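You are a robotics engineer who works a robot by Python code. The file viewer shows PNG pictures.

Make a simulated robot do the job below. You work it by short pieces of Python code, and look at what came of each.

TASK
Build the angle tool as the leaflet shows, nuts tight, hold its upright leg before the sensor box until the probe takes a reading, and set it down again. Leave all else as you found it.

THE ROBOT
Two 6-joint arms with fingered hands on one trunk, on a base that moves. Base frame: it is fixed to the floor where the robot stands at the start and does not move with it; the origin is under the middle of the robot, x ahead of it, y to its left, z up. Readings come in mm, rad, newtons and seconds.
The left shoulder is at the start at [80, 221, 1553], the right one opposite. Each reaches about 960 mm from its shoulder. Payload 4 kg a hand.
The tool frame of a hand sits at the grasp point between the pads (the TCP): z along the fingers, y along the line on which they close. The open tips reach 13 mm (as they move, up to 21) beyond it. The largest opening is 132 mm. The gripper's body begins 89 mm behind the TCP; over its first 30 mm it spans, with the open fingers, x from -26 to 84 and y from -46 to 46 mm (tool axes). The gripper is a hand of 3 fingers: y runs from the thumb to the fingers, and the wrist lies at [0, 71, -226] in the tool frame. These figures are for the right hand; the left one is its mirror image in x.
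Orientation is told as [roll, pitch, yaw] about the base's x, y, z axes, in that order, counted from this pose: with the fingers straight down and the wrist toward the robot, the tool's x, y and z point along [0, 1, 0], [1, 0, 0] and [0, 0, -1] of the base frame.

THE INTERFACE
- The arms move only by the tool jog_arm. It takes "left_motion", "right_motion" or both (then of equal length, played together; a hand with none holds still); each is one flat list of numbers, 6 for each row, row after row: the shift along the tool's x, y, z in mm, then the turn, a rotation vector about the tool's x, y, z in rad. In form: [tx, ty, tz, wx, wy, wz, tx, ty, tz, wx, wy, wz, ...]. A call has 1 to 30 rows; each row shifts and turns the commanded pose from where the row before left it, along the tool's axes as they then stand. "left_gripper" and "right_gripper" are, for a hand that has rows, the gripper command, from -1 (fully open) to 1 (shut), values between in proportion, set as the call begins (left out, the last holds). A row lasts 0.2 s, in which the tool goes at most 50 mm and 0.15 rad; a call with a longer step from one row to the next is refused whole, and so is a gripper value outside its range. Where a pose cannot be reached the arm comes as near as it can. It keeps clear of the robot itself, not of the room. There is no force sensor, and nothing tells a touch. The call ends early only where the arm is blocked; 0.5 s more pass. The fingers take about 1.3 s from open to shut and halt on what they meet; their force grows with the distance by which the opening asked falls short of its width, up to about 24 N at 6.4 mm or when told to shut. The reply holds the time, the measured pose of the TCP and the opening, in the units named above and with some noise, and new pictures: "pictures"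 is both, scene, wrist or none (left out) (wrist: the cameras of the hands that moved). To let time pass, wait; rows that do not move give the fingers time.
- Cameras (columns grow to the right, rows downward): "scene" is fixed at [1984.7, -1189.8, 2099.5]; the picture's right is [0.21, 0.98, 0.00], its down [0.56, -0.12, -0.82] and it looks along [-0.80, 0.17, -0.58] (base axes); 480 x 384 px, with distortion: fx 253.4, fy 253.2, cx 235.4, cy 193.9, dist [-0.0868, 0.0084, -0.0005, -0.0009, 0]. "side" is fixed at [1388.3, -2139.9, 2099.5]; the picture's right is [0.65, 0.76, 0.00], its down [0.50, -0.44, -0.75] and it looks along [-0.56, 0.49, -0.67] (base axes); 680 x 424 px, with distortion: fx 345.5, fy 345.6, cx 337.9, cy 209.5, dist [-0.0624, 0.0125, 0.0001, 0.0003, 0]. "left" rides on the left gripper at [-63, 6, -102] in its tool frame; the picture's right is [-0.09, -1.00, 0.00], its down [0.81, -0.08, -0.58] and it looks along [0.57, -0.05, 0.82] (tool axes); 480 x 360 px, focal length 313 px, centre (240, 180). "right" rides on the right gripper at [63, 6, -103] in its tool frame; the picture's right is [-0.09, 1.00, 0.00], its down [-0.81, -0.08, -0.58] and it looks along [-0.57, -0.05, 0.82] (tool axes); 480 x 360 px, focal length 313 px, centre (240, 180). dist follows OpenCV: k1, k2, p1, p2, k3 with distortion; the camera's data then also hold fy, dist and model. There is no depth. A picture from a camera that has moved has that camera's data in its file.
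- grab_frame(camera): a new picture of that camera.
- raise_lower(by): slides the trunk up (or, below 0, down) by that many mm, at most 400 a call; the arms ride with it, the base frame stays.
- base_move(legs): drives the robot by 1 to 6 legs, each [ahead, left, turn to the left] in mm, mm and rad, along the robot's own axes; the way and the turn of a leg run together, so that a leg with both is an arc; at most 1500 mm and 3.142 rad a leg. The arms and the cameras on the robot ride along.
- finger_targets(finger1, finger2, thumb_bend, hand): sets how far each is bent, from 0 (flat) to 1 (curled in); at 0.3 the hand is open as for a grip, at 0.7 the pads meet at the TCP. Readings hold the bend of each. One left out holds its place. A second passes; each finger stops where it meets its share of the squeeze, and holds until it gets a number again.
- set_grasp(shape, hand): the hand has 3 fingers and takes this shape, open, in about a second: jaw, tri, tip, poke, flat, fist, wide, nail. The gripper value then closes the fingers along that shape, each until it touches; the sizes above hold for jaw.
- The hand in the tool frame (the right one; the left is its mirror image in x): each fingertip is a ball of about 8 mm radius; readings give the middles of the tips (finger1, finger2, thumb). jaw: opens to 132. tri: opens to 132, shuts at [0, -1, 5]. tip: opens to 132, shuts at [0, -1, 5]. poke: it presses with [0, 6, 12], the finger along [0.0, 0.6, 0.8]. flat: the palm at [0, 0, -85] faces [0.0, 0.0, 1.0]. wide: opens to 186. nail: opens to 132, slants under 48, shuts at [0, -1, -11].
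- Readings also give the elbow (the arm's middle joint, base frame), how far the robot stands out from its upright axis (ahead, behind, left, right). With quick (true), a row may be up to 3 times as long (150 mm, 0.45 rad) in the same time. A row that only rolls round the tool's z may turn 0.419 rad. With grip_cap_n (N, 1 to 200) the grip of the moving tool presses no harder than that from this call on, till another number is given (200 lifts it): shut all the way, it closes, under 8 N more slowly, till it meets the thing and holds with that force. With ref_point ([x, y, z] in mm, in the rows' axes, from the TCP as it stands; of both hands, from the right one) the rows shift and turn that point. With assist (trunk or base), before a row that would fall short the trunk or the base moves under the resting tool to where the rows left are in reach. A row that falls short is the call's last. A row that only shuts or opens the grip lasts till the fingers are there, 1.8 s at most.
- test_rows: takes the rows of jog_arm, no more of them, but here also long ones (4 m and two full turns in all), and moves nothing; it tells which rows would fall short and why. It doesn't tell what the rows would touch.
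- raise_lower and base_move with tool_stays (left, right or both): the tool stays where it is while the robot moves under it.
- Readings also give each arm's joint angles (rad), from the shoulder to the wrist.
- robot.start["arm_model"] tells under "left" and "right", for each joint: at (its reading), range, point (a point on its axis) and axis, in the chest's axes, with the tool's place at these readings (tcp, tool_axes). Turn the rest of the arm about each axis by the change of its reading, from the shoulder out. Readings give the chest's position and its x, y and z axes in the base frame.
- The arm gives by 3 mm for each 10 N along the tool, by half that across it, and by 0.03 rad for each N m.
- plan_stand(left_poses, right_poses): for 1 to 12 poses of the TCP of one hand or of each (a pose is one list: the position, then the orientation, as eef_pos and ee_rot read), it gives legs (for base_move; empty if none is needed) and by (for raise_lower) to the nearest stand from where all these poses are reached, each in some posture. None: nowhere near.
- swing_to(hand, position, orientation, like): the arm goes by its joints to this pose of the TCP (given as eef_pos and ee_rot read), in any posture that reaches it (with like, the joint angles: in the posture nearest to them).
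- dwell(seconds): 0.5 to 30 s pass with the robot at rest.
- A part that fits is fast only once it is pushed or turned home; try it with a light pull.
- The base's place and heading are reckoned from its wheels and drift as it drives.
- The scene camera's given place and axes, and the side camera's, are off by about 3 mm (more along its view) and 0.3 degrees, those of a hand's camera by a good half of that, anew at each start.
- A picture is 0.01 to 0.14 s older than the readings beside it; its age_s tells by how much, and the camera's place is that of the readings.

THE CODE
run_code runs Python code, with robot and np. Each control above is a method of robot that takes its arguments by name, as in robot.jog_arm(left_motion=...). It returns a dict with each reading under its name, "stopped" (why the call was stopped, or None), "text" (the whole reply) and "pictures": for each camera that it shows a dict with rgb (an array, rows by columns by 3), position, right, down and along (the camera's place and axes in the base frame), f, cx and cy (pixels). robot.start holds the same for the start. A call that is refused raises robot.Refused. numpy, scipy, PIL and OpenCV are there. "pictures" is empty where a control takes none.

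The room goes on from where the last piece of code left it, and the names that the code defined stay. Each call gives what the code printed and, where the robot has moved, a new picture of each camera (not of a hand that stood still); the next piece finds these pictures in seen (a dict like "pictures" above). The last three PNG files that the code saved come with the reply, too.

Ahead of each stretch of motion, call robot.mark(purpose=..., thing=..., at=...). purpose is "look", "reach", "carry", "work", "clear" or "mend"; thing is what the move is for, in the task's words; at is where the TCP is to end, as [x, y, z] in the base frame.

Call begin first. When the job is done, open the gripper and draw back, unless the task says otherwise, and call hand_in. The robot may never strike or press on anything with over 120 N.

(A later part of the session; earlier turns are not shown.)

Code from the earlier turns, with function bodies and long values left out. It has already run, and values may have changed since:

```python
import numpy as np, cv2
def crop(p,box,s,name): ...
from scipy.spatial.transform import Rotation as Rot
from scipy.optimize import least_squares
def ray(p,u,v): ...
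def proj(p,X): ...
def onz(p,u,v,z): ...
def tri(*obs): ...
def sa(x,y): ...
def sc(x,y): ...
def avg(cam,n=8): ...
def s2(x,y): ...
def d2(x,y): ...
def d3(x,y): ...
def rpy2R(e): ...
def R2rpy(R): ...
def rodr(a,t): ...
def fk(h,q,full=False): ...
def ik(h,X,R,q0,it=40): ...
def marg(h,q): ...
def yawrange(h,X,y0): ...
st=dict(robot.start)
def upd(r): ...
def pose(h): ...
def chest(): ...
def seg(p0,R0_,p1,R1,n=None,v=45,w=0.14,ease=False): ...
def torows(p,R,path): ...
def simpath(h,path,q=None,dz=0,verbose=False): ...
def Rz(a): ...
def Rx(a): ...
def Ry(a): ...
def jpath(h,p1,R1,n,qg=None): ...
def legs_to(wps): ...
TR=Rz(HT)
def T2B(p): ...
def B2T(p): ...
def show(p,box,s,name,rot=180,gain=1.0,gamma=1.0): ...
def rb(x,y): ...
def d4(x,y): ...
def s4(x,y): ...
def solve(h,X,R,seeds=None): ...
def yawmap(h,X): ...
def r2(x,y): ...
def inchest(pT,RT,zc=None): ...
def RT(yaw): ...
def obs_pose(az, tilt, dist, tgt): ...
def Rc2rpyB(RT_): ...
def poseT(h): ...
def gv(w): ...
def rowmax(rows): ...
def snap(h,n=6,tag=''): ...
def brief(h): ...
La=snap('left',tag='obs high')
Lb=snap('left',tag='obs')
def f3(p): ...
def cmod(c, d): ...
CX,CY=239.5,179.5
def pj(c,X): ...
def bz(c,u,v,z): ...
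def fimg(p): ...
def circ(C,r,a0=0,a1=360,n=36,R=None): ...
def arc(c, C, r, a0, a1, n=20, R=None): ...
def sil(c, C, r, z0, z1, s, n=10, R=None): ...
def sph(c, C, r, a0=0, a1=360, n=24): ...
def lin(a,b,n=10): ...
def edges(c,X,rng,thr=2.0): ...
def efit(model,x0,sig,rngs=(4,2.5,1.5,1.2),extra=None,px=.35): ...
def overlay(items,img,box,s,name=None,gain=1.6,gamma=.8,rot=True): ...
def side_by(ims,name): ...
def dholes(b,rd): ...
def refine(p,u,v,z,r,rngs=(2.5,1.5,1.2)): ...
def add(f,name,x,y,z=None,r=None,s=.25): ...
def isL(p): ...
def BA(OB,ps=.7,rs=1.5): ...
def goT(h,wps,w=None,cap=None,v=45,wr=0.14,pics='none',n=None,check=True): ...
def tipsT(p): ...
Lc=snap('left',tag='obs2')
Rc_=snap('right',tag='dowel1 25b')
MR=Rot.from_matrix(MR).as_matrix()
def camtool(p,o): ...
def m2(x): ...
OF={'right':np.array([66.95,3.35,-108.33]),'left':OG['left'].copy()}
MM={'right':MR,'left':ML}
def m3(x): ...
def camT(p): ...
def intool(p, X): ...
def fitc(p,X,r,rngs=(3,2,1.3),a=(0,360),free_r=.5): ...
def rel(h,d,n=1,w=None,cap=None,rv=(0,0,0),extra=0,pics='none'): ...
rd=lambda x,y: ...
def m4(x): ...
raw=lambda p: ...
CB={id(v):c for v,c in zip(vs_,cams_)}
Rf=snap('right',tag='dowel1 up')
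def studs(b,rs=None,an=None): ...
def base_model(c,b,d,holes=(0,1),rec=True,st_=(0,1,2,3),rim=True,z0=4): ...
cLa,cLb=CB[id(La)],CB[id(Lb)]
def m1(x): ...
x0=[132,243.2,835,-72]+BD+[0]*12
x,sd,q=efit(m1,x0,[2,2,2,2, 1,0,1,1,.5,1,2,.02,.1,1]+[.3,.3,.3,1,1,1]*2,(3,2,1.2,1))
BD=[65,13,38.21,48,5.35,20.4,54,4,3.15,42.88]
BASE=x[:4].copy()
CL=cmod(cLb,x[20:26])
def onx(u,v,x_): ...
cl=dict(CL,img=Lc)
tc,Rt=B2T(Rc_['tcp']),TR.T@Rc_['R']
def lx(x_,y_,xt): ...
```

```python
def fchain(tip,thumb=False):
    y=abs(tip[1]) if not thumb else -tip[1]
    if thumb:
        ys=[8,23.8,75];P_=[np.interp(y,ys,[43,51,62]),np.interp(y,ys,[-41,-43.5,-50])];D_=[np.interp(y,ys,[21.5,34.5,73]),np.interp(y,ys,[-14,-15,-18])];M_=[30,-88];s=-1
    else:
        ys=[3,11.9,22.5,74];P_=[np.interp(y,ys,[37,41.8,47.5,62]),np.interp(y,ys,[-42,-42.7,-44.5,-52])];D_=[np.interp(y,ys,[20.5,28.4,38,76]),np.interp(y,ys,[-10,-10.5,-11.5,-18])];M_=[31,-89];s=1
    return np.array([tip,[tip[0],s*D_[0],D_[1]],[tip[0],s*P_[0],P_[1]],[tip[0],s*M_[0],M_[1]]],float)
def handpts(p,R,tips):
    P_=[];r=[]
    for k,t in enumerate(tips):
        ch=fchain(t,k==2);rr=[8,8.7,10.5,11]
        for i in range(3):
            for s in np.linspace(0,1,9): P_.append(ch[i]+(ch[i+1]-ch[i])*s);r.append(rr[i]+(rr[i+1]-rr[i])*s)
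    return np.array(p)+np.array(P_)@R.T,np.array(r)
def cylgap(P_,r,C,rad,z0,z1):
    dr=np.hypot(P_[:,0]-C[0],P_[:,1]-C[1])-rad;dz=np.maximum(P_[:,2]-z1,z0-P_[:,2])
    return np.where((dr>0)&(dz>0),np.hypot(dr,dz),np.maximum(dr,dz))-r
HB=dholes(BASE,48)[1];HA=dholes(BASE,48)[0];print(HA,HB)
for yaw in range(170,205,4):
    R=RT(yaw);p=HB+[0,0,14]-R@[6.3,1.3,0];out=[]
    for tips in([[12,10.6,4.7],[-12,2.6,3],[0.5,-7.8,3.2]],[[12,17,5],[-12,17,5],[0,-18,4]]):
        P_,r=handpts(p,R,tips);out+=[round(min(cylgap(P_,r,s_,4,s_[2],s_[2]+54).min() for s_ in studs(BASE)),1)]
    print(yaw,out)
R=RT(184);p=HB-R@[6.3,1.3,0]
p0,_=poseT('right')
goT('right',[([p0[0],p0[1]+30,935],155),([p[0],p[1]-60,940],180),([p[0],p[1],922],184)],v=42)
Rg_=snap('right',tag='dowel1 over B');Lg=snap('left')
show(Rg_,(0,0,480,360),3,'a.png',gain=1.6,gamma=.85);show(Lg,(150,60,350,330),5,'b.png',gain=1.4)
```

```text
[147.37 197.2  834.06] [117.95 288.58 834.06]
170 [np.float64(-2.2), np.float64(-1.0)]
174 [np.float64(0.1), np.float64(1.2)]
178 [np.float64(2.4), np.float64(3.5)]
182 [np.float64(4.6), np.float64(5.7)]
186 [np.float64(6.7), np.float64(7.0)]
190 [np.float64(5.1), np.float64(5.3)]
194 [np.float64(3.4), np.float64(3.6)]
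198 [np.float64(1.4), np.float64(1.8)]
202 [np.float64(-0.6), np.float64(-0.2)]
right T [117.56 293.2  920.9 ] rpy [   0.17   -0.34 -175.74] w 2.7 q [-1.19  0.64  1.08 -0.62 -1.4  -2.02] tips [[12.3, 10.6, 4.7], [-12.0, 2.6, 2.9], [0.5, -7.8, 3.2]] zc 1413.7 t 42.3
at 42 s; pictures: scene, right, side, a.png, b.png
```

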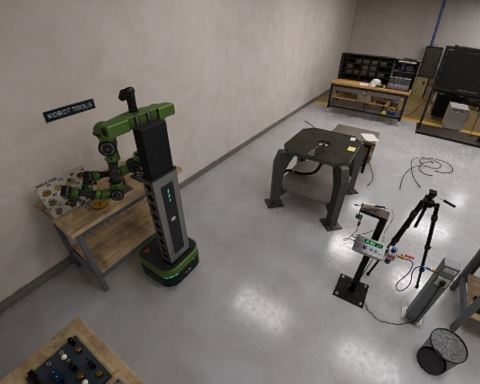

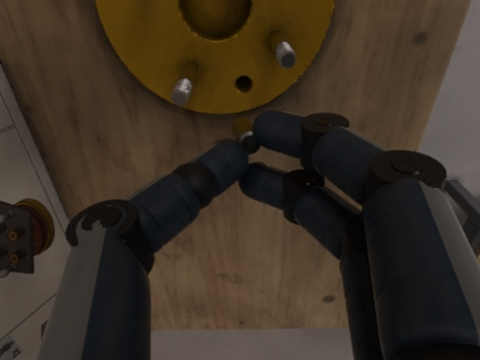

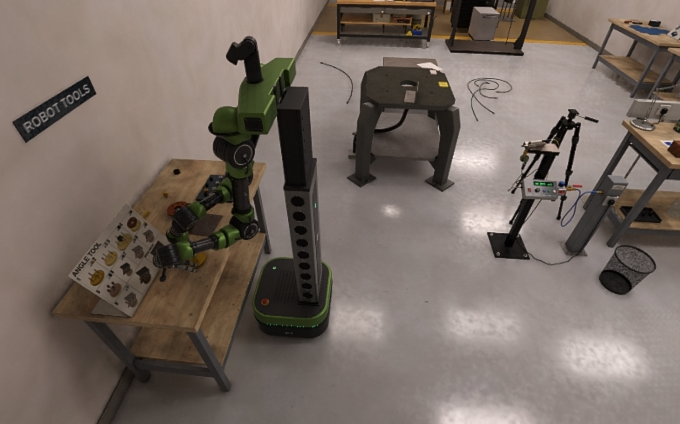

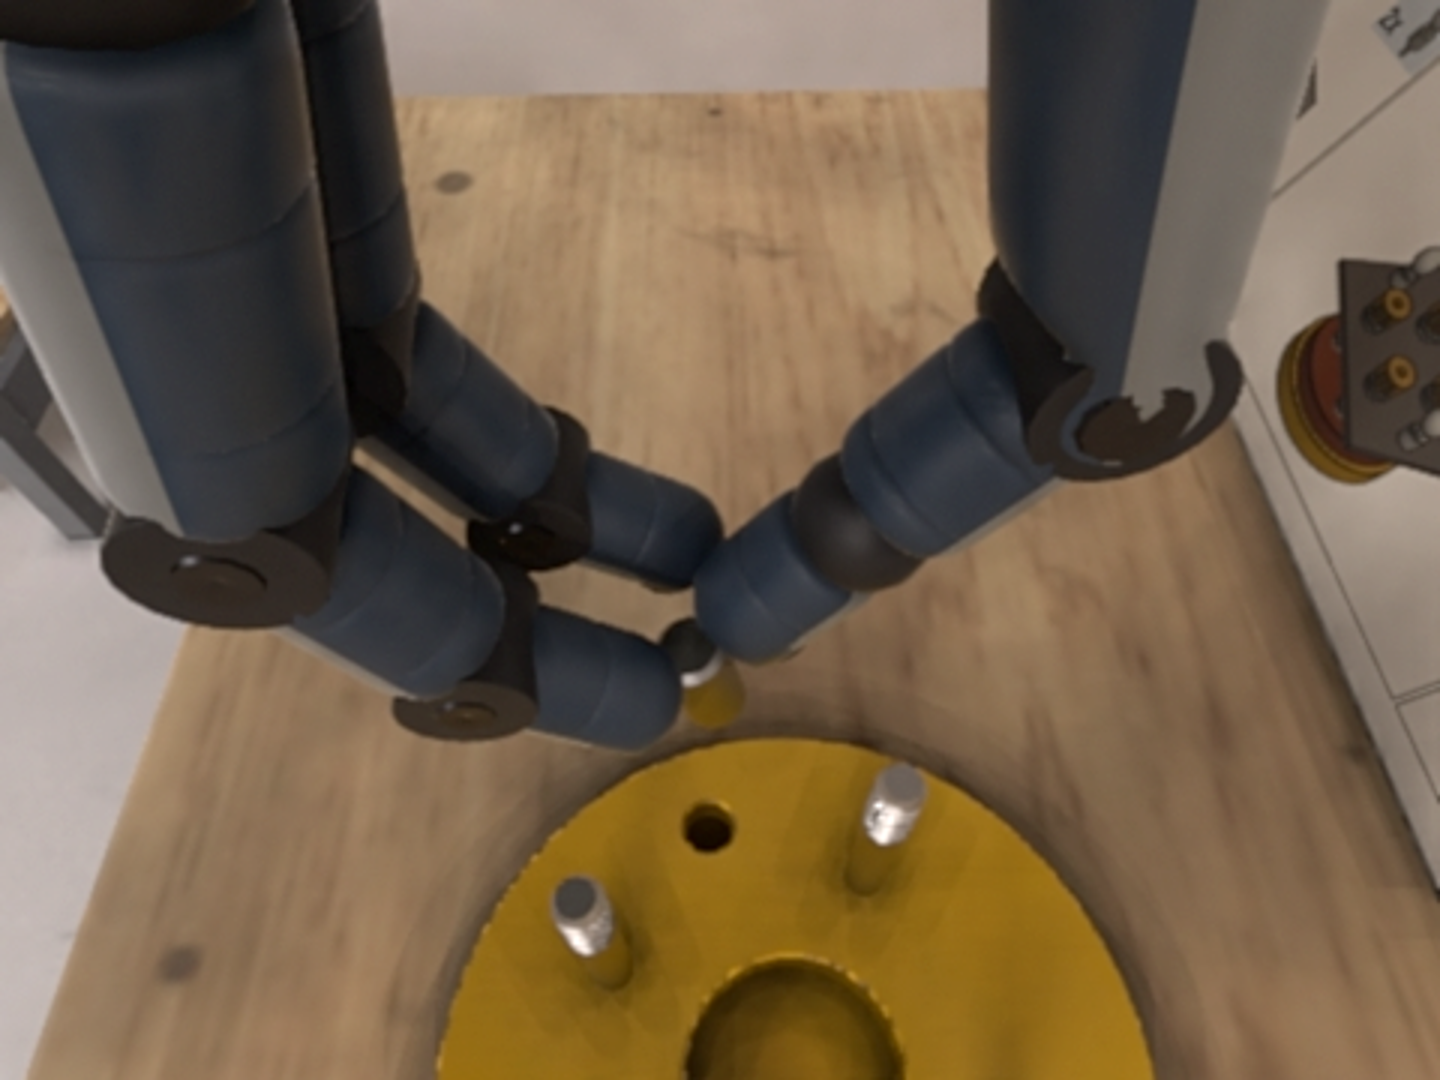

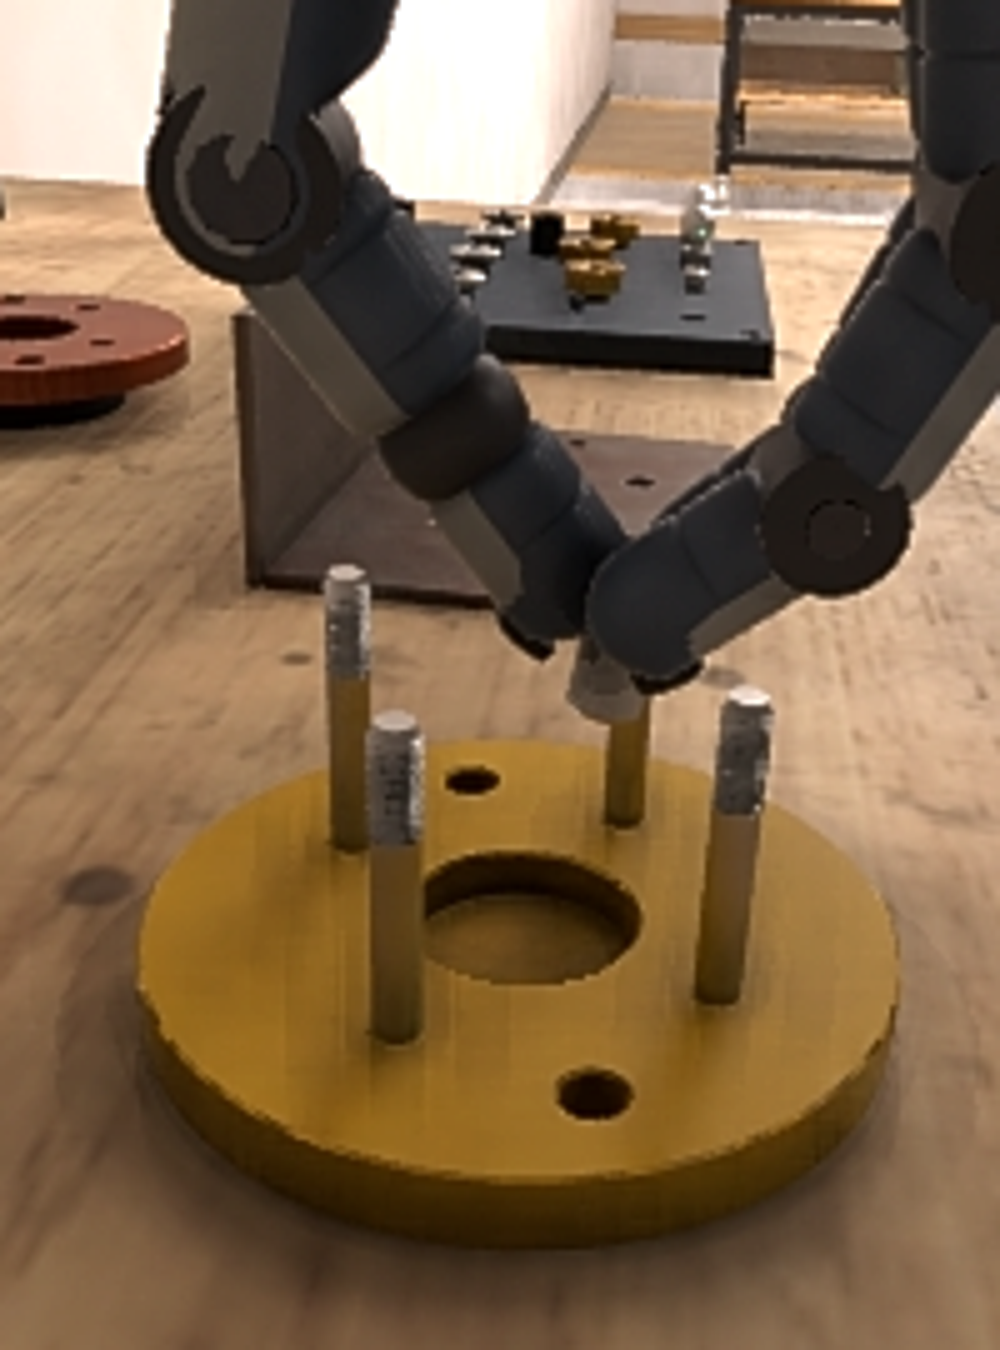

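```python
def mask_hand(p,h='right',extra=None):
    # pixels covered by the right hand's fingers in picture p
    c=p.get('cam') or camT(p);P_,r=handpts(*poseT('right'),st['right_fingertips']);m=np.zeros((360,480),np.uint8)
    Y=(P_-c['o'])@c['M'];U=pj(c,P_)
    for (u,v),z,rr in zip(U,Y[:,2],r):
        if z>15: cv2.circle(m,(int(round(u)),int(round(v))),int(c['f']*(rr+.8)/z*np.linalg.norm([1,(u-CX)/c['f'],(v-CY)/c['f']])+1),1,-1)
    return m>0
def locate(p,model,c0=None,sig=(1,1,1,2,2,2),rngs=(4,2.5,1.5,1)):
    c0=camT(p) if c0 is None else dict(c0,img=p)
    x,sd,q=efit(lambda x:model(cmod(c0,x)),np.zeros(6),sig,rngs);p['cam']=cmod(c0,x);print('locate',x,q);return p['cam']
bm=lambda c:base_model(c,BASE,BD)
Rg_['mask']=mask_hand(Rg_);Lg['cam']=dict(CL,img=Lg);Lg['mask']=mask_hand(Lg)
cR=locate(Rg_,bm,sig=(2,2,2,3,3,3),rngs=(6,4,2,1.2));cL=locate(Lg,bm,CL,sig=(.5,.5,.5,1,1,1),rngs=(2,1.2,1))
del Rg_['mask'],Lg['mask']
def tiltR(ta,tl): return Rot.from_rotvec(np.radians([-tl,ta,0])).as_matrix()   # axis leans toward +a by ta, +l by tl (deg)
def dowel_items(x,cR,cL):
    C=x[:3];R=tiltR(x[3],x[4]);Ln=x[5];top=C+R@[0,0,Ln]
    return [(cR,arc(cR,top-R@[0,0,1.4],5,-20,70,8,R)),(cR,arc(cR,top,4,150,200,5,R)),(cR,sil(cR,C,5,2,13,1,8,R)),(cR,sil(cR,C,5,2,8,-1,5,R)),(cR,arc(cR,C+R@[0,0,1.4],5,-80,80,12,R)),
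            (cL,sil(cL,C,5,2,9,-1,6,R)),(cL,arc(cL,C+R@[0,0,1.4],5,-85,60,10,R))]
ut=pj(cR,[0,0,0])
Xb,e=tri((dict(Rg_,position=T2B(cR['o']),right=TR@cR['M'][:,0],down=TR@cR['M'][:,1],along=TR@cR['M'][:,2]),480-714/3,360-698/3),(dict(Lg,position=T2B(cL['o']),right=TR@cL['M'][:,0],down=TR@cL['M'][:,1],along=TR@cL['M'][:,2]),350-606/5,330-700/5));Xb=B2T(Xb);print(Xb,e)
x,sd,q=efit(lambda x:dowel_items(x,cR,cL),list(Xb-[0,0,1.4])+[-10,0,20],[2,2,2,6,6,2],(3,2,1.2));print(x,sd,q)
it=dowel_items(x,cR,cL)
side_by([overlay(it,Rg_,(220,105,275,165),12,gain=1.9),overlay(it,Lg,(205,170,255,225),13)],'a.png')
overlay(bm(cR),Rg_,(90,0,350,130),6,'b.png')
print('top in tool',OF['right']+MR@(cR['M'].T@(x[:3]+tiltR(x[3],x[4])@[0,0,x[5]]-cR['o'])))
```

```text
locate [ 1.12  0.01 -1.18  1.54 -0.62  6.48] (0.27, 108)
locate [ 0.    0.3  -0.35  0.78  0.12  0.59] (0.22, 235)
[119.74 287.67 898.67] [0.2, 0.2]
[120.4  287.24 897.22 -16.77   8.99  16.51] [0.1  0.16 0.12 0.79 1.37 0.33] (0.23, 46)
top in tool [3.15 2.56 7.39]
at 42 s; pictures: a.png, b.png
```

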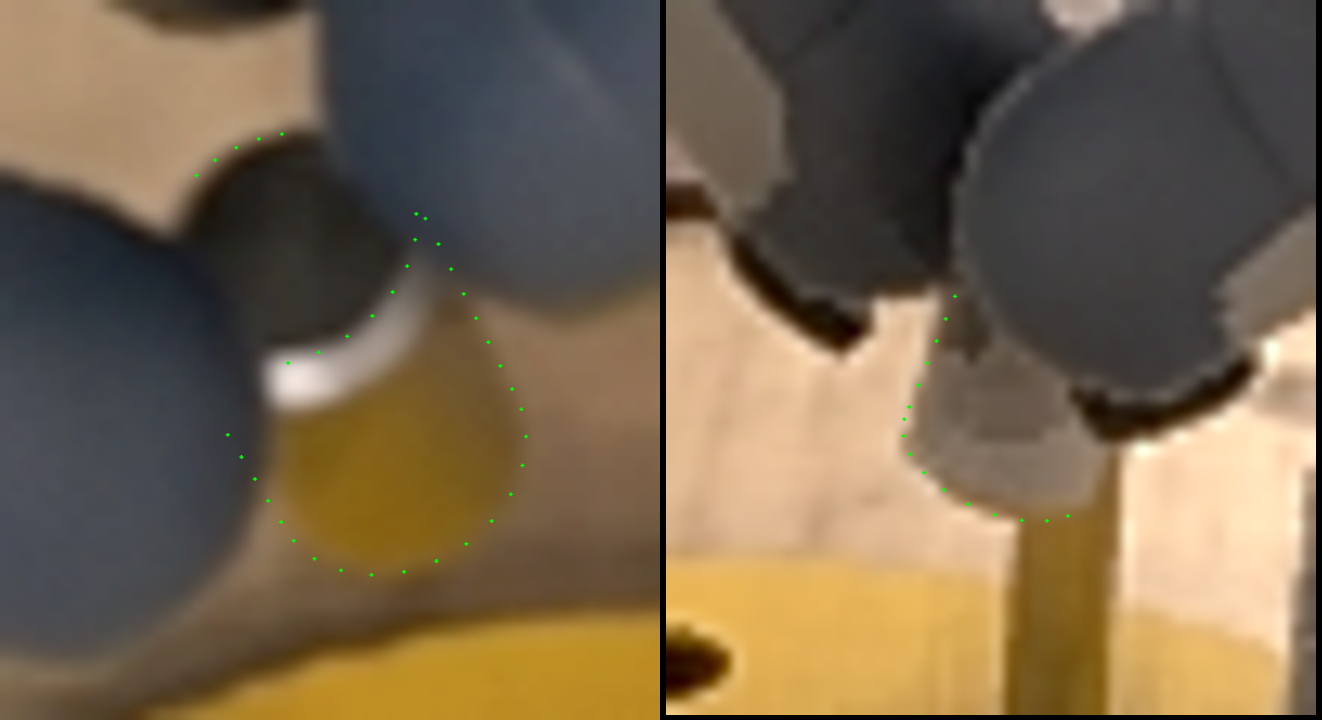

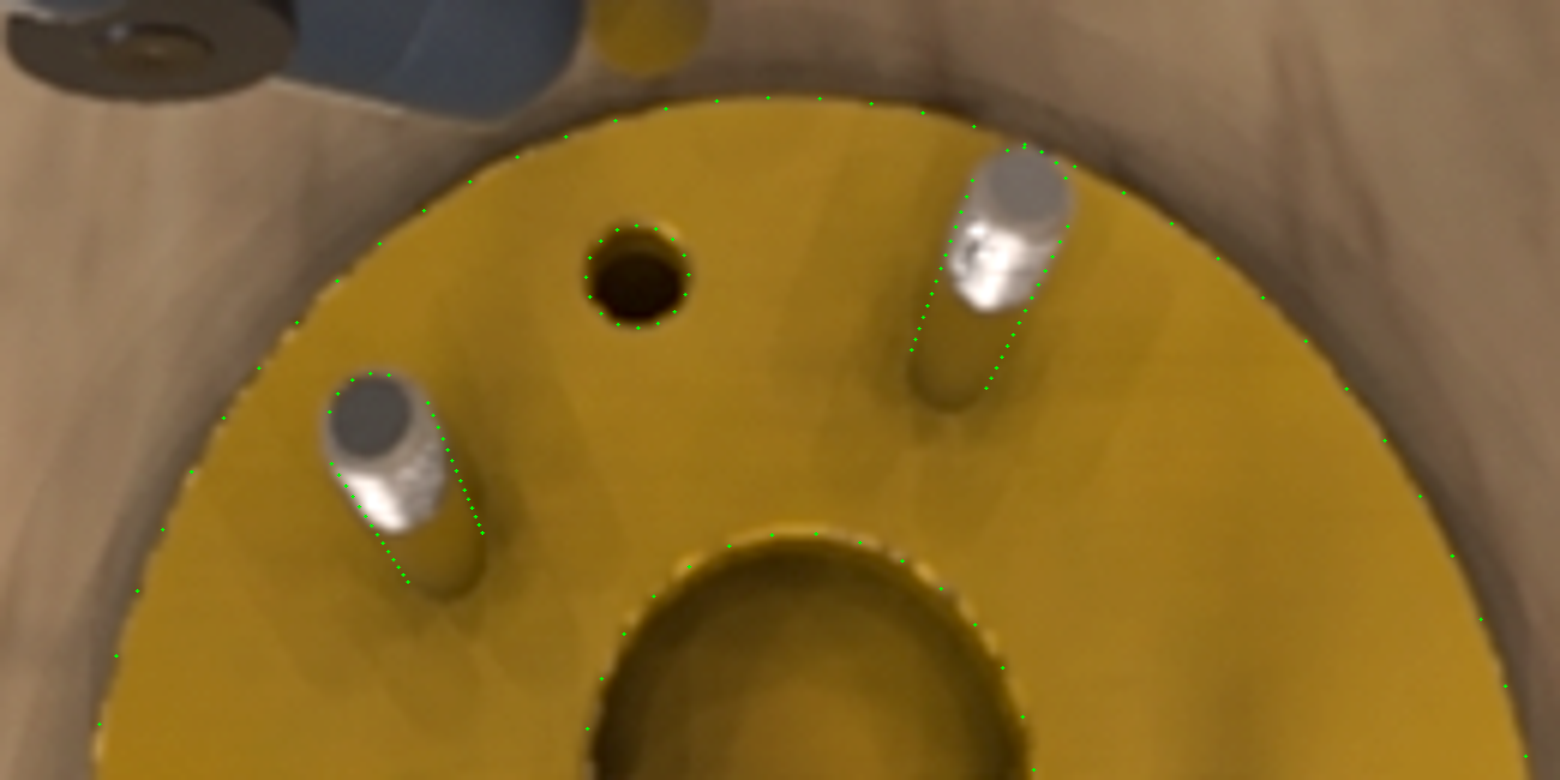

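```python
def dowel_items(x,cR,cL):
    C=x[:3];R=tiltR(x[3],x[4]);Ln=x[5];top=C+R@[0,0,Ln]
    return [(cR,arc(cR,top-R@[0,0,1.5],5,-20,60,8,R)),(cR,arc(cR,top,4,-25,60,8,R)),(cR,arc(cR,top,4,150,200,5,R)),(cR,sil(cR,C,5,2,11,1,8,R)),(cR,sil(cR,C,5,2,6,-1,4,R)),(cR,arc(cR,C+R@[0,0,1.5],5,-80,80,12,R)),
            (cL,sil(cL,C,5,2,9,-1,6,R)),(cL,arc(cL,C+R@[0,0,1.5],5,-85,60,10,R))]
for ta,tl in[(-13,0),(-13,4),(-13,-3)]:
    x,sd,q=efit(lambda x:dowel_items(x,cR,cL),[120.2,287.3,897.3,ta,tl,20],[2,2,2,6,6,1.5],(1.5,1.2,1));print(x,sd,q)
    print('top in tool',OF['right']+MR@(cR['M'].T@(x[:3]+tiltR(x[3],x[4])@[0,0,x[5]]-cR['o'])))
it=dowel_items(x,cR,cL)
side_by([overlay(it,Rg_,(220,105,275,165),12,gain=1.9),overlay(it,Lg,(205,170,255,225),13)],'a.png')
```

```text
[120.48 287.3  897.07 -17.64   7.92  16.81] [0.09 0.17 0.13 0.7  1.55 0.38] (0.19, 48)
top in tool [3.34 2.83 7.3 ]
[120.18 287.85 896.93 -12.9    0.56  20.61] [0.1  0.19 0.14 0.99 1.96 1.12] (0.15, 44)
top in tool [4.88 2.8  3.21]
[119.97 288.3  896.68  -9.45  -5.32  21.41] [0.07 0.12 0.11 0.43 0.8  0.6 ] (0.1, 57)
top in tool [6.67 2.05 2.52]
at 42 s; pictures: a.png
```

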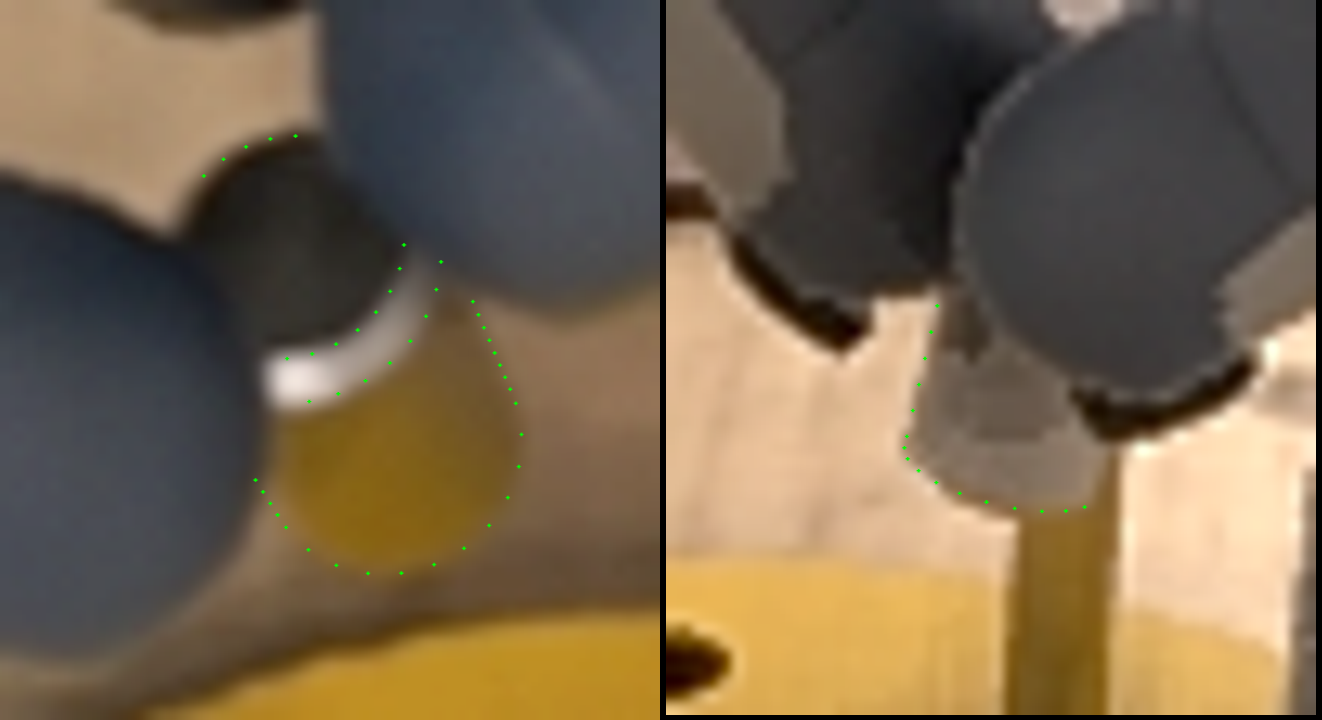

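```python
def toolpose(c,h='right'):
    R=c['M']@MM[h].T;return c['o']-R@OF[h],R
def relpath(h,p,R,wps,v=45,wr=.14,n=None,w=None,cap=None,hold=0):
    path=[];p0,R0_=p,R
    for k,(p1,R1) in enumerate(wps):
        path+=seg(p,R,np.array(p1,float),R1,n=None if n is None else n[k],v=v,w=wr);p,R=np.array(p1,float),R1
    pm,Rm=pose(h);ab=[(pm+Rm@R0_.T@(a-p0),Rm@R0_.T@b) for a,b in path];ms,q=simpath(h,ab)
    if min(ms)<0.02: print('MARGIN',[float(m) for m in ms]);raise Exception('reach')
    kw={h+'_motion':torows(p0,R0_,path)+[0.]*6*hold,'pictures':'none'}
    if w is not None: kw[h+'_gripper']=gv(w)
    if cap is not None: kw['grip_cap_n']=cap
    r=upd(robot.jog_arm(**kw));brief(h)
    for l in r['text'].split('\n'):
        if 'short' in l or 'block' in l: print(l)
def studgap(p,R,tips,zlow=0):
    P_,r=handpts(p,R,tips);return [round(float(cylgap(P_,r,s_,4,s_[2],s_[2]+54).min()),1) for s_ in studs(BASE)]
p,R=toolpose(cR);Xb=x[:3].copy();Rc=tiltR(x[3],x[4]).T;DL=x[5]
for dy in(-4,0,4,8):
    Rc2=Rz(np.radians(dy))@Rc
    print(dy,studgap(HB-[0,0,9]+Rc2@(p-Xb),Rc2@R,st['right_fingertips']),studgap(HB-[0,0,9]+Rc2@(p-Xb),Rc2@R,[[12,17,5],[-12,17,5],[0,-18,4]]))
```

```text
-4 [59.2, 5.8, 9.8, 63.0] [59.7, 6.0, 9.8, 64.2]
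0 [62.3, 7.8, 8.5, 62.3] [62.8, 8.0, 8.6, 63.1]
4 [65.2, 9.9, 7.1, 61.7] [65.6, 10.1, 7.2, 62.0]
8 [67.5, 11.9, 5.6, 60.9] [67.9, 12.0, 5.7, 60.9]
at 42 s; pictures: none, as the robot has not moved
```

```python
Rc2=Rz(np.radians(1))@Rc
relpath('right',p,R,[(HB+[0,0,40]+Rc2@(p-Xb),Rc2@R),(HB+[0,0,3]+Rc2@(p-Xb),Rc2@R)],n=[2,3])
DT=(R.T@(Xb-p),R.T@tiltR(x[3],x[4]))   # dowel in tool
def look(model=None,rs=(2,2,2,3,3,3)):
    model=model or bm
    Rv=snap('right');Lv=snap('left');Lv['cam']=dict(CL,img=Lv)
    Rv['mask']=mask_hand(Rv);Lv['mask']=mask_hand(Lv)
    cR=locate(Rv,model,sig=rs,rngs=(6,4,2,1.2));cL=locate(Lv,model,CL,sig=(.5,.5,.5,1,1,1),rngs=(2,1.2,1))
    del Rv['mask'],Lv['mask'];return cR,cL
cR,cL=look();p,R=toolpose(cR);Xb=p+R@DT[0];ax=(R@DT[1])[:,2];print('pred',Xb-HB,np.degrees(ax[:2]))
x,sd,q=efit(lambda x:dowel_items(x,cR,cL),list(Xb)+list(np.degrees(ax[:2]))+[DL],[1,1,1,3,3,.3],(1.5,1.2,1));print(x,x[:3]-HB,sd,q)
it=dowel_items(x,cR,cL)+[(cR,circ(HB,5.35)),(cL,circ(HB,5.35))]
def around(c,X,w,h): u,v=pj(c,X)[0];return (u-w,v-h,u+w,v+h)
side_by([overlay(it,cR['img'],around(cR,HB+[0,0,10],30,35),12,gain=1.9),overlay(it,cL['img'],around(cL,HB+[0,0,10],30,35),12)],'a.png')
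overlay(bm(cR),cR['img'],(60,0,420,230),4,'b.png')
```

```text
right T [120.05 296.36 861.3 ] rpy [   4.87  -10.03 -175.22] w 0.0 q [-1.14  0.85  0.55 -0.52 -1.22 -1.98] tips [[11.9, 8.3, 4.6], [-12.1, 2.8, 5.1], [-0.2, -4.9, 1.7]] zc 1413.7 t 44.7
locate [ 0.71 -0.72 -0.29 -1.71 -0.68  4.83] (0.33, 95)
locate [ 0.07  0.02 -0.38  1.24 -0.13  0.08] (0.23, 145)
pred [1.06 0.61 3.99] [-0.25 -0.24]
[118.78 289.47 836.91  -1.32  -1.2   21.44] [0.83 0.89 2.85] [0.24 0.57 0.33 0.95 2.1  0.3 ] (0.23, 21)
at 45 s; pictures: scene, right, side, a.png, b.png
```

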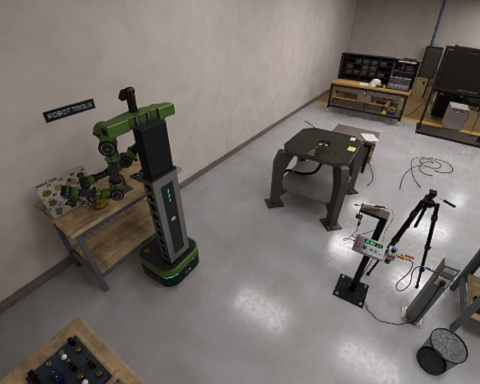

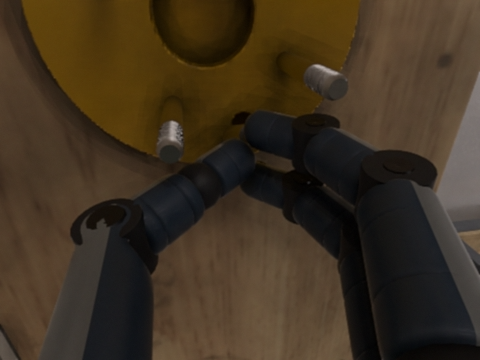

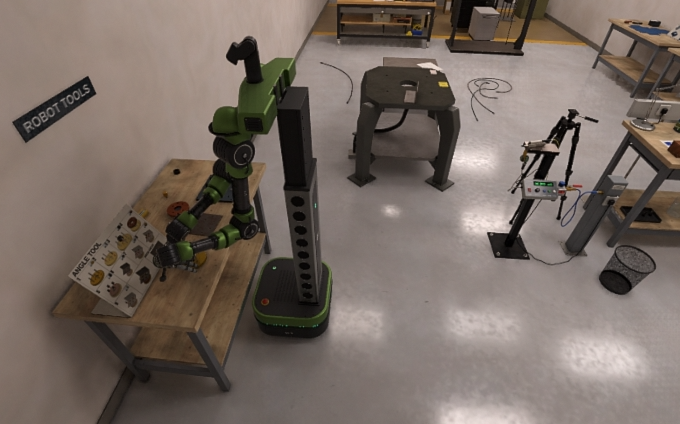

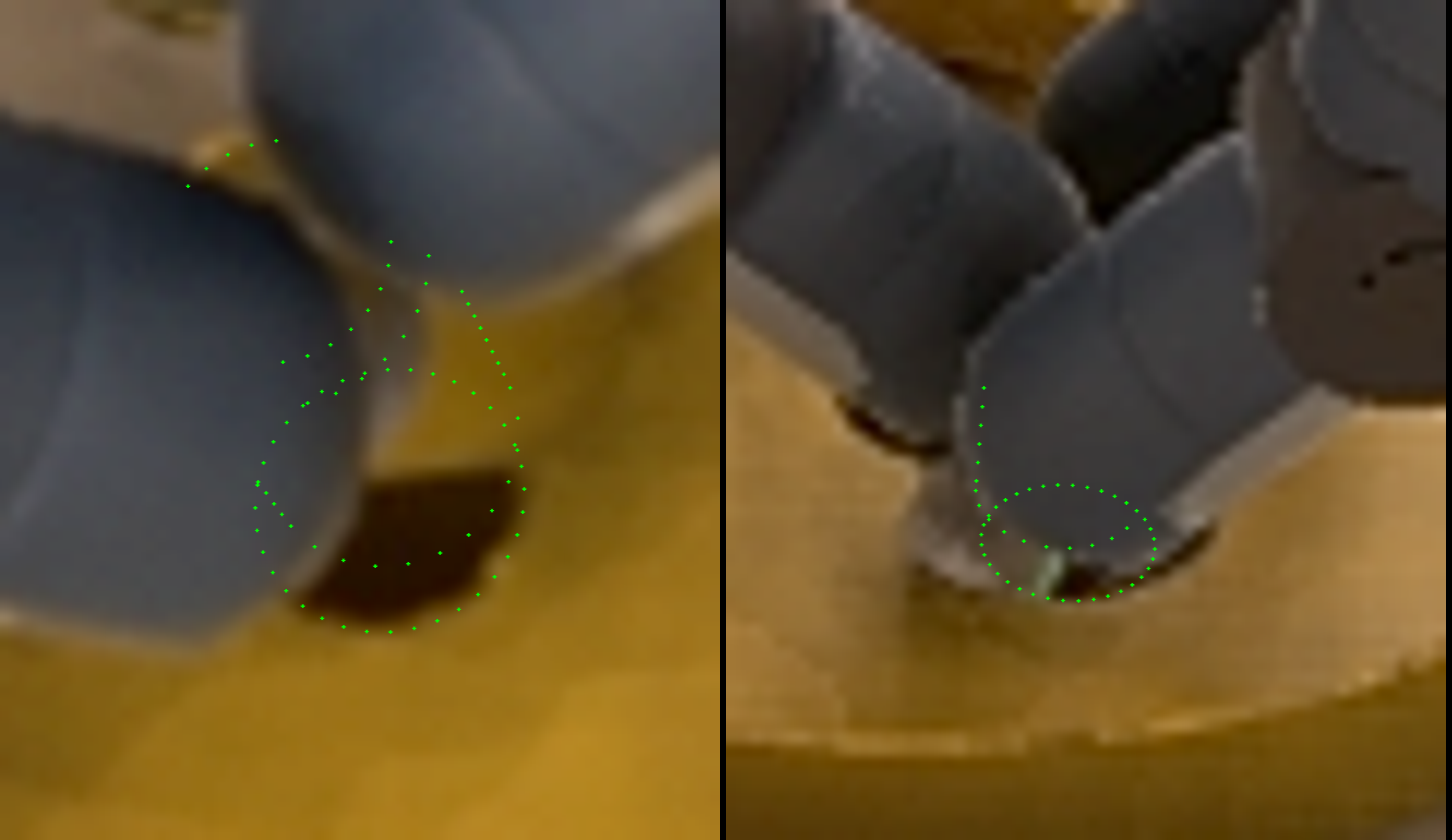

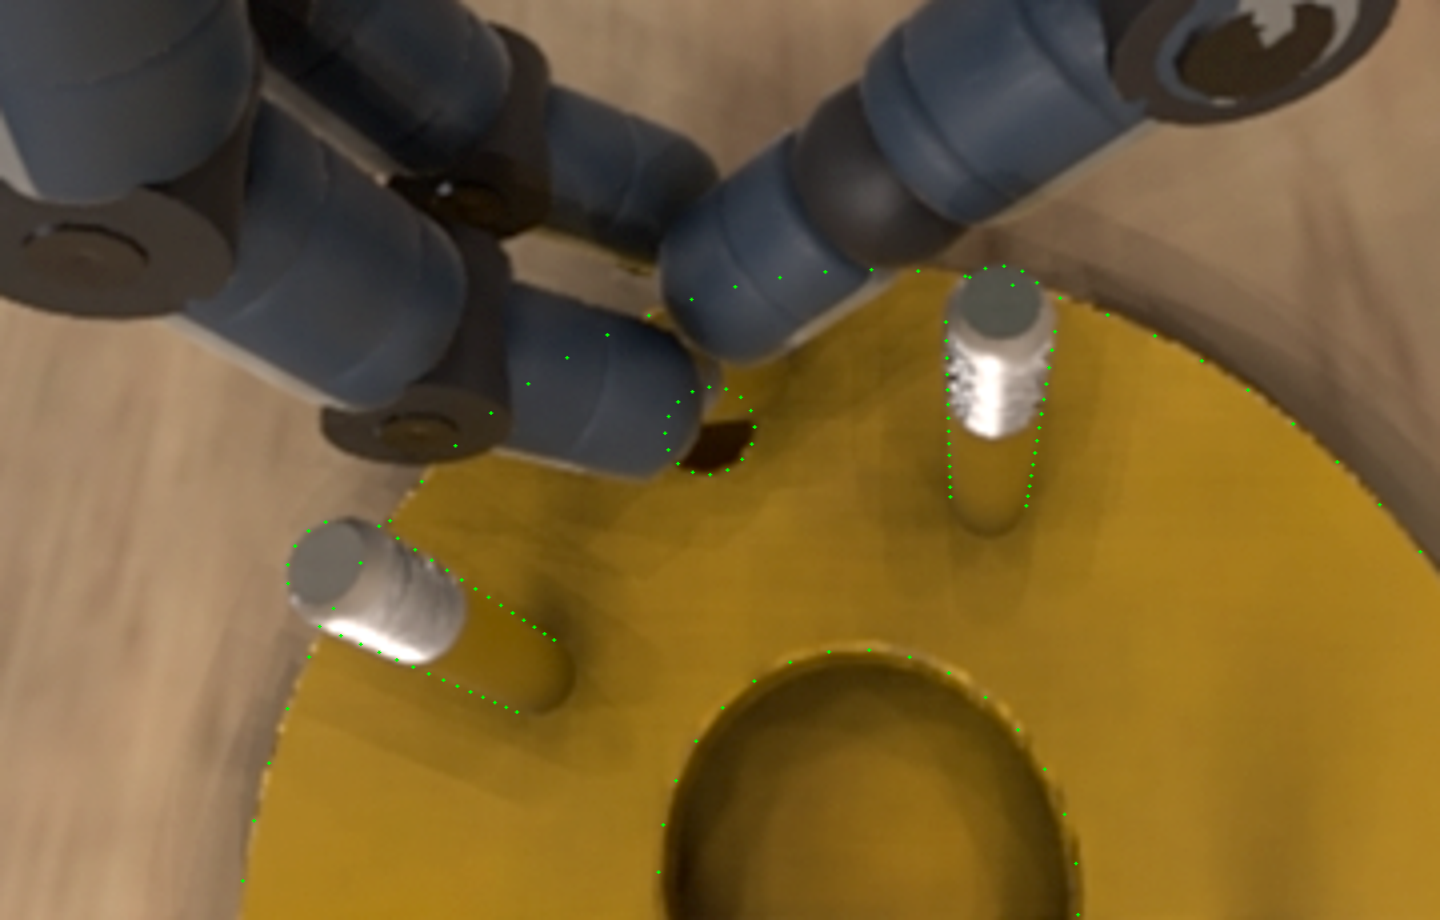

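```python
Rv=snap('right',10);Lv=snap('left',10)
show(Rv,(190,85,300,185),11,'a.png',gain=2.0,gamma=.8);show(Lv,(195,85,285,150),14,'b.png',gain=1.8,gamma=.8)
print(st['right_fingertips'],st['right_bend'])
```

```text
[[11.9, 8.3, 4.6], [-12.1, 2.8, 5.1], [-0.2, -4.9, 1.7]] [0.7, 0.72, 0.73]
at 45 s; pictures: a.png, b.png
```

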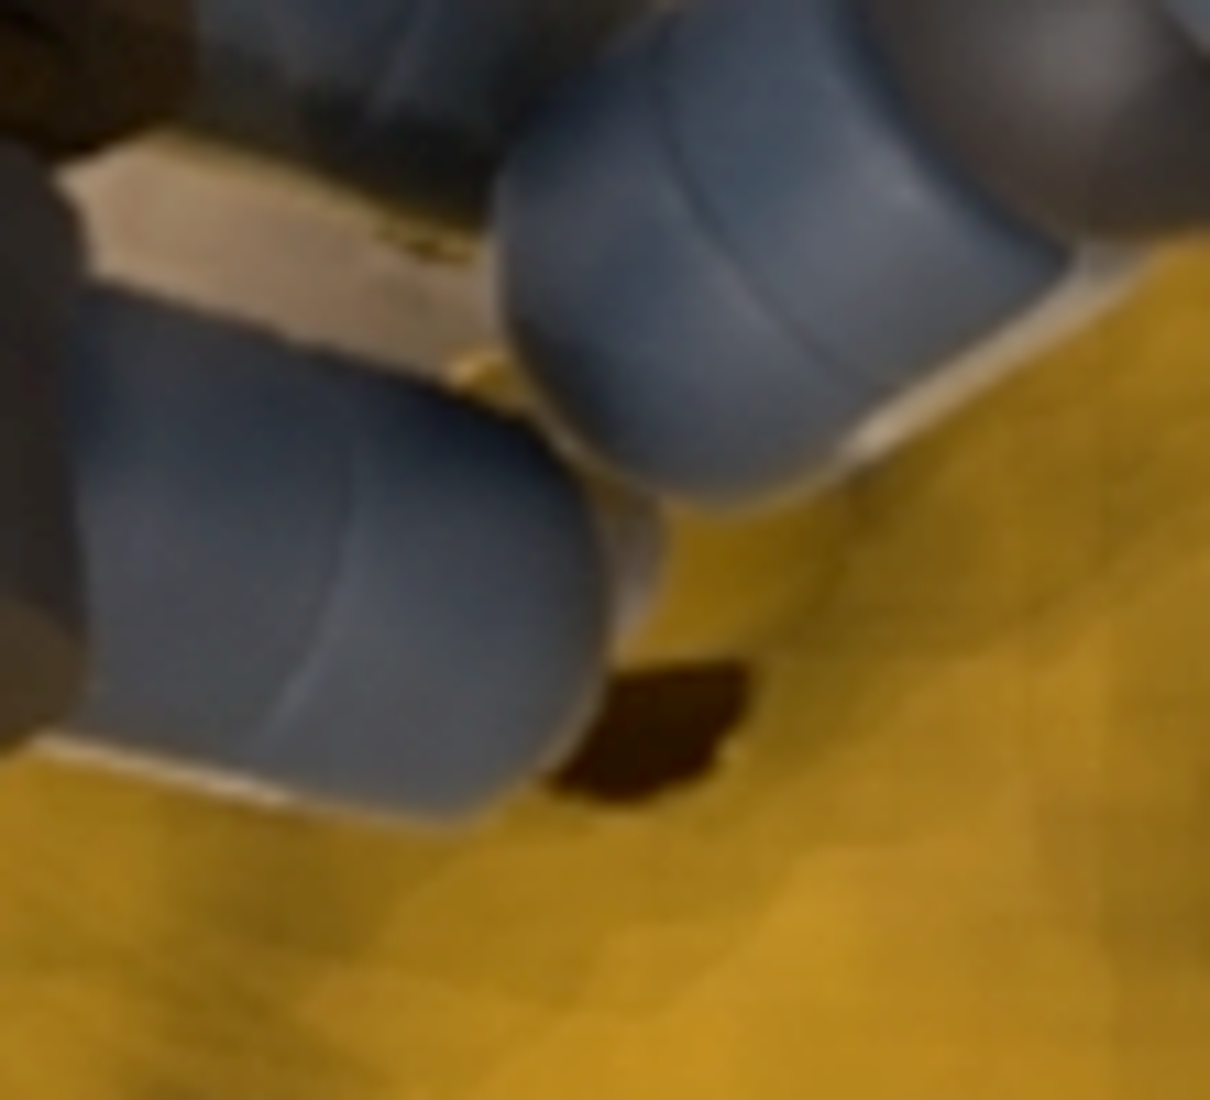

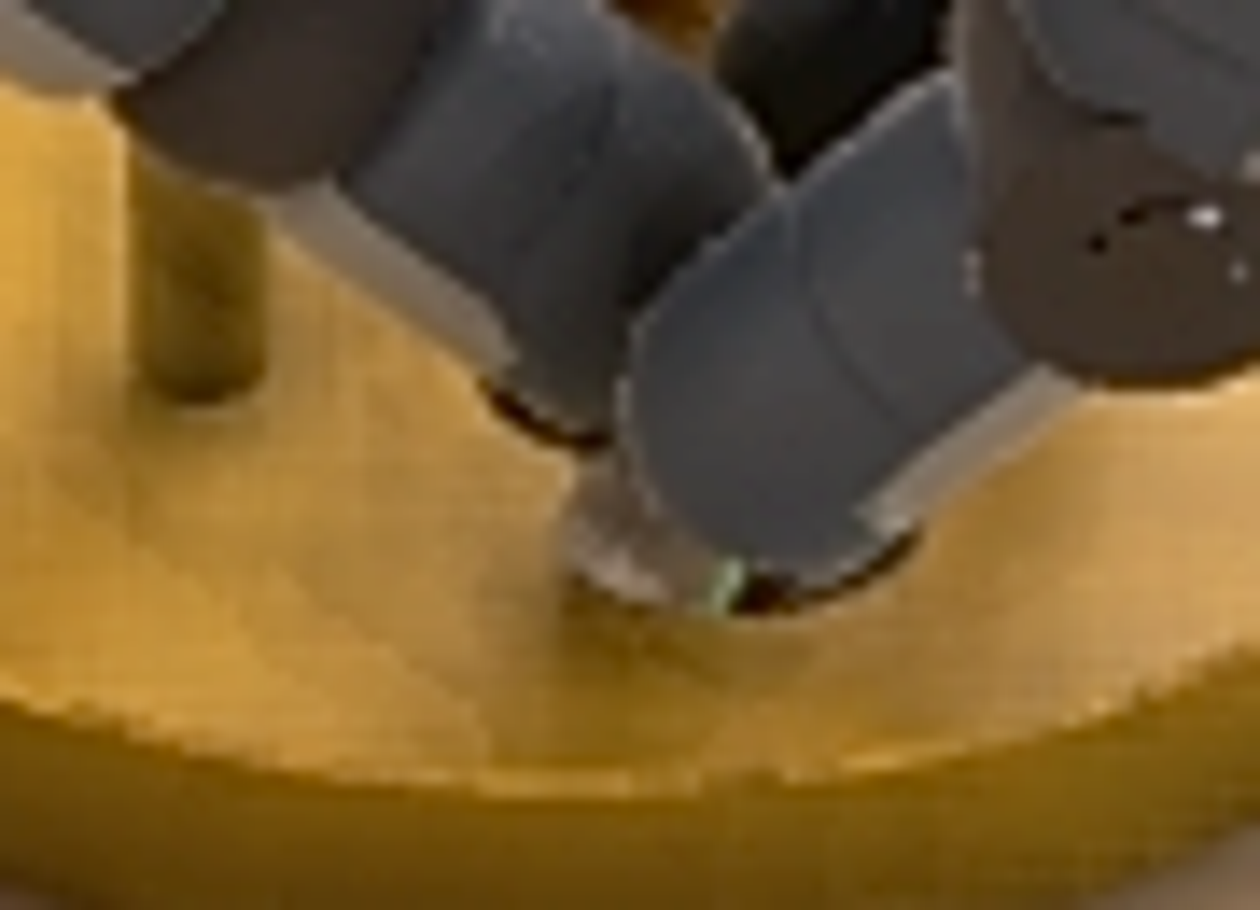

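```python
cR2,cL2=dict(cR,img=Rv),dict(cL,img=Lv)
def full_cyl(c,C,R,r,Ln,ch=1.5):
    top=C+R@[0,0,Ln]
    return [(c,circ(C+R@[0,0,ch],r,n=28,R=R)),(c,circ(top-R@[0,0,ch],r,n=28,R=R)),(c,circ(top,r-1,n=16,R=R)),(c,sil(c,C,r,ch,Ln-ch,1,10,R)),(c,sil(c,C,r,ch,Ln-ch,-1,10,R))]
# hand-picked outline points
pr=lambda x,y:np.array([300-x/11-.5,185-y/11-.5]);pl=lambda x,y:np.array([285-x/14-.5,150-y/14-.5])
obsR_out=[pr(625,667),pr(690,662),pr(745,656),pr(800,620),pr(840,560),pr(852,505)];obsR_ch=[pr(668,530),pr(660,585),pr(630,640)]
obsL_out=[pl(588,462),pl(562,505),pl(566,550),pl(600,587),pl(660,606)]
def dmin(c,curves,uv):
    U=np.vstack([pj(c,X) for X in curves]);hull=cv2.convexHull(U.astype(np.float32)*100)
    return [cv2.pointPolygonTest(hull,(float(u*100),float(v*100)),True)/100 for u,v in uv]
def rs_(x):
    C=x[:3];R=tiltR(x[3],x[4]);top=C+R@[0,0,DL];cv=[circ(C+R@[0,0,1.5],5,n=90,R=R),circ(top-R@[0,0,1.5],5,n=90,R=R),circ(C,4,n=60,R=R)]
    return np.r_[dmin(cR2,cv,obsR_out),dmin(cL2,cv,obsL_out),dmin(cR2,[cv[1]],obsR_ch)]
so=least_squares(rs_,list(HB+[5.5,4,3])+[-33,-20],diff_step=1e-4,x_scale=[1,1,1,3,3]);x=so.x;print(x[:3]-HB,x[3:],so.fun)
Rd_=tiltR(x[3],x[4]);top=x[:3]+Rd_@[0,0,DL];print('top',top-HB)
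p,R=toolpose(cR)
for t in st['right_fingertips']:
    X=p+R@t;Y=Rd_.T@(X-top);print('tip',X-HB,'in dowel',Y,'gap',np.hypot(max(np.hypot(*Y[:2])-4.5,0),max(Y[2]+.5,0))-8)
e=circ(x[:3],4,n=72,R=Rd_);e2=circ(x[:3]+Rd_@[0,0,1.5],5,n=72,R=Rd_);print('lowest',e[e[:,2].argmin()]-HB,e2[e2[:,2].argmin()]-HB)
it=full_cyl(cR2,x[:3],Rd_,5,DL)+full_cyl(cL2,x[:3],Rd_,5,DL)
side_by([overlay(it,Rv,around(cR,HB+[0,0,10],30,35),12,gain=1.9),overlay(it,Lv,around(cL,HB+[0,0,10],30,35),12)],'a.png')
```

```text
[5.47 5.73 2.47] [-15.5  -20.72] [ 0.05 -0.28 -0.41  0.6   0.08 -1.05  0.81  0.08  0.11  0.01  0.28 -0.12  0.11  0.01]
top [-0.13 -1.75 21.73]
tip [-5.04 -5.35 24.87] in dowel [-3.73 -2.03  5.37] gap -2.1311356179163754
tip [-1.92 18.85 21.5 ] in dowel [-2.78 19.28 -6.94] gap 6.974618426090387
tip [ 7.3   7.94 24.43] in dowel [ 7.4   9.66 -2.9 ] gap -0.33305826550260953
lowest [3.41 2.78 0.73] [2.51 1.51 1.64]
at 45 s; pictures: a.png
```

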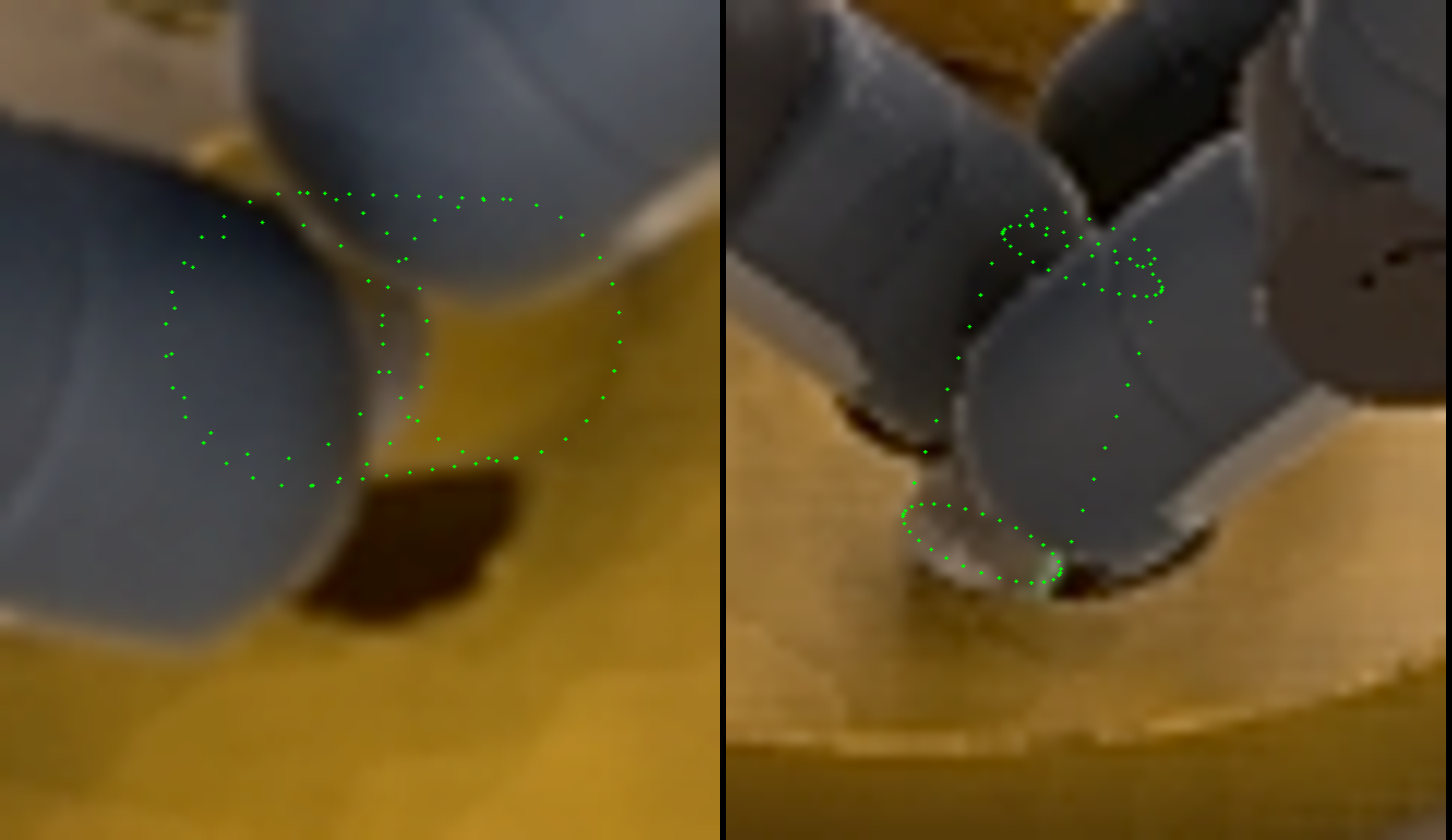

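```python
robot.mark(purpose='mend',thing='dowel pin',at=list(map(float,T2B([125,301,864]))))
p,R=toolpose(cR);relpath('right',p,R,[(p+[1.9,2.2,0.6],R)],n=[2])
cR,cL=look();p2,R2_=toolpose(cR);print('moved',p2-p)
it=full_cyl(cR,x[:3],Rd_,5,DL)[:1]+full_cyl(cL,x[:3],Rd_,5,DL)[:1]
side_by([overlay(it,cR['img'],around(cR,HB+[0,0,10],30,35),12,gain=1.9),overlay(it,cL['img'],around(cL,HB+[0,0,10],30,35),12)],'a.png')
```

```text
right T [121.58 297.94 861.7 ] rpy [   4.87  -10.03 -175.22] w 0.0 q [-1.14  0.87  0.51 -0.53 -1.21 -1.97] tips [[12.5, 8.2, 4.1], [-12.1, 2.8, 5.1], [-0.2, -4.9, 1.7]] zc 1413.7 t 45.6
locate [ 0.71 -0.41 -0.84 -0.53 -1.22  7.07] (0.33, 96)
locate [ 0.14 -0.09 -0.5   1.25 -0.14 -0.03] (0.2, 143)
moved [0.69 2.25 0.14]
at 46 s; pictures: scene, side, a.png
```

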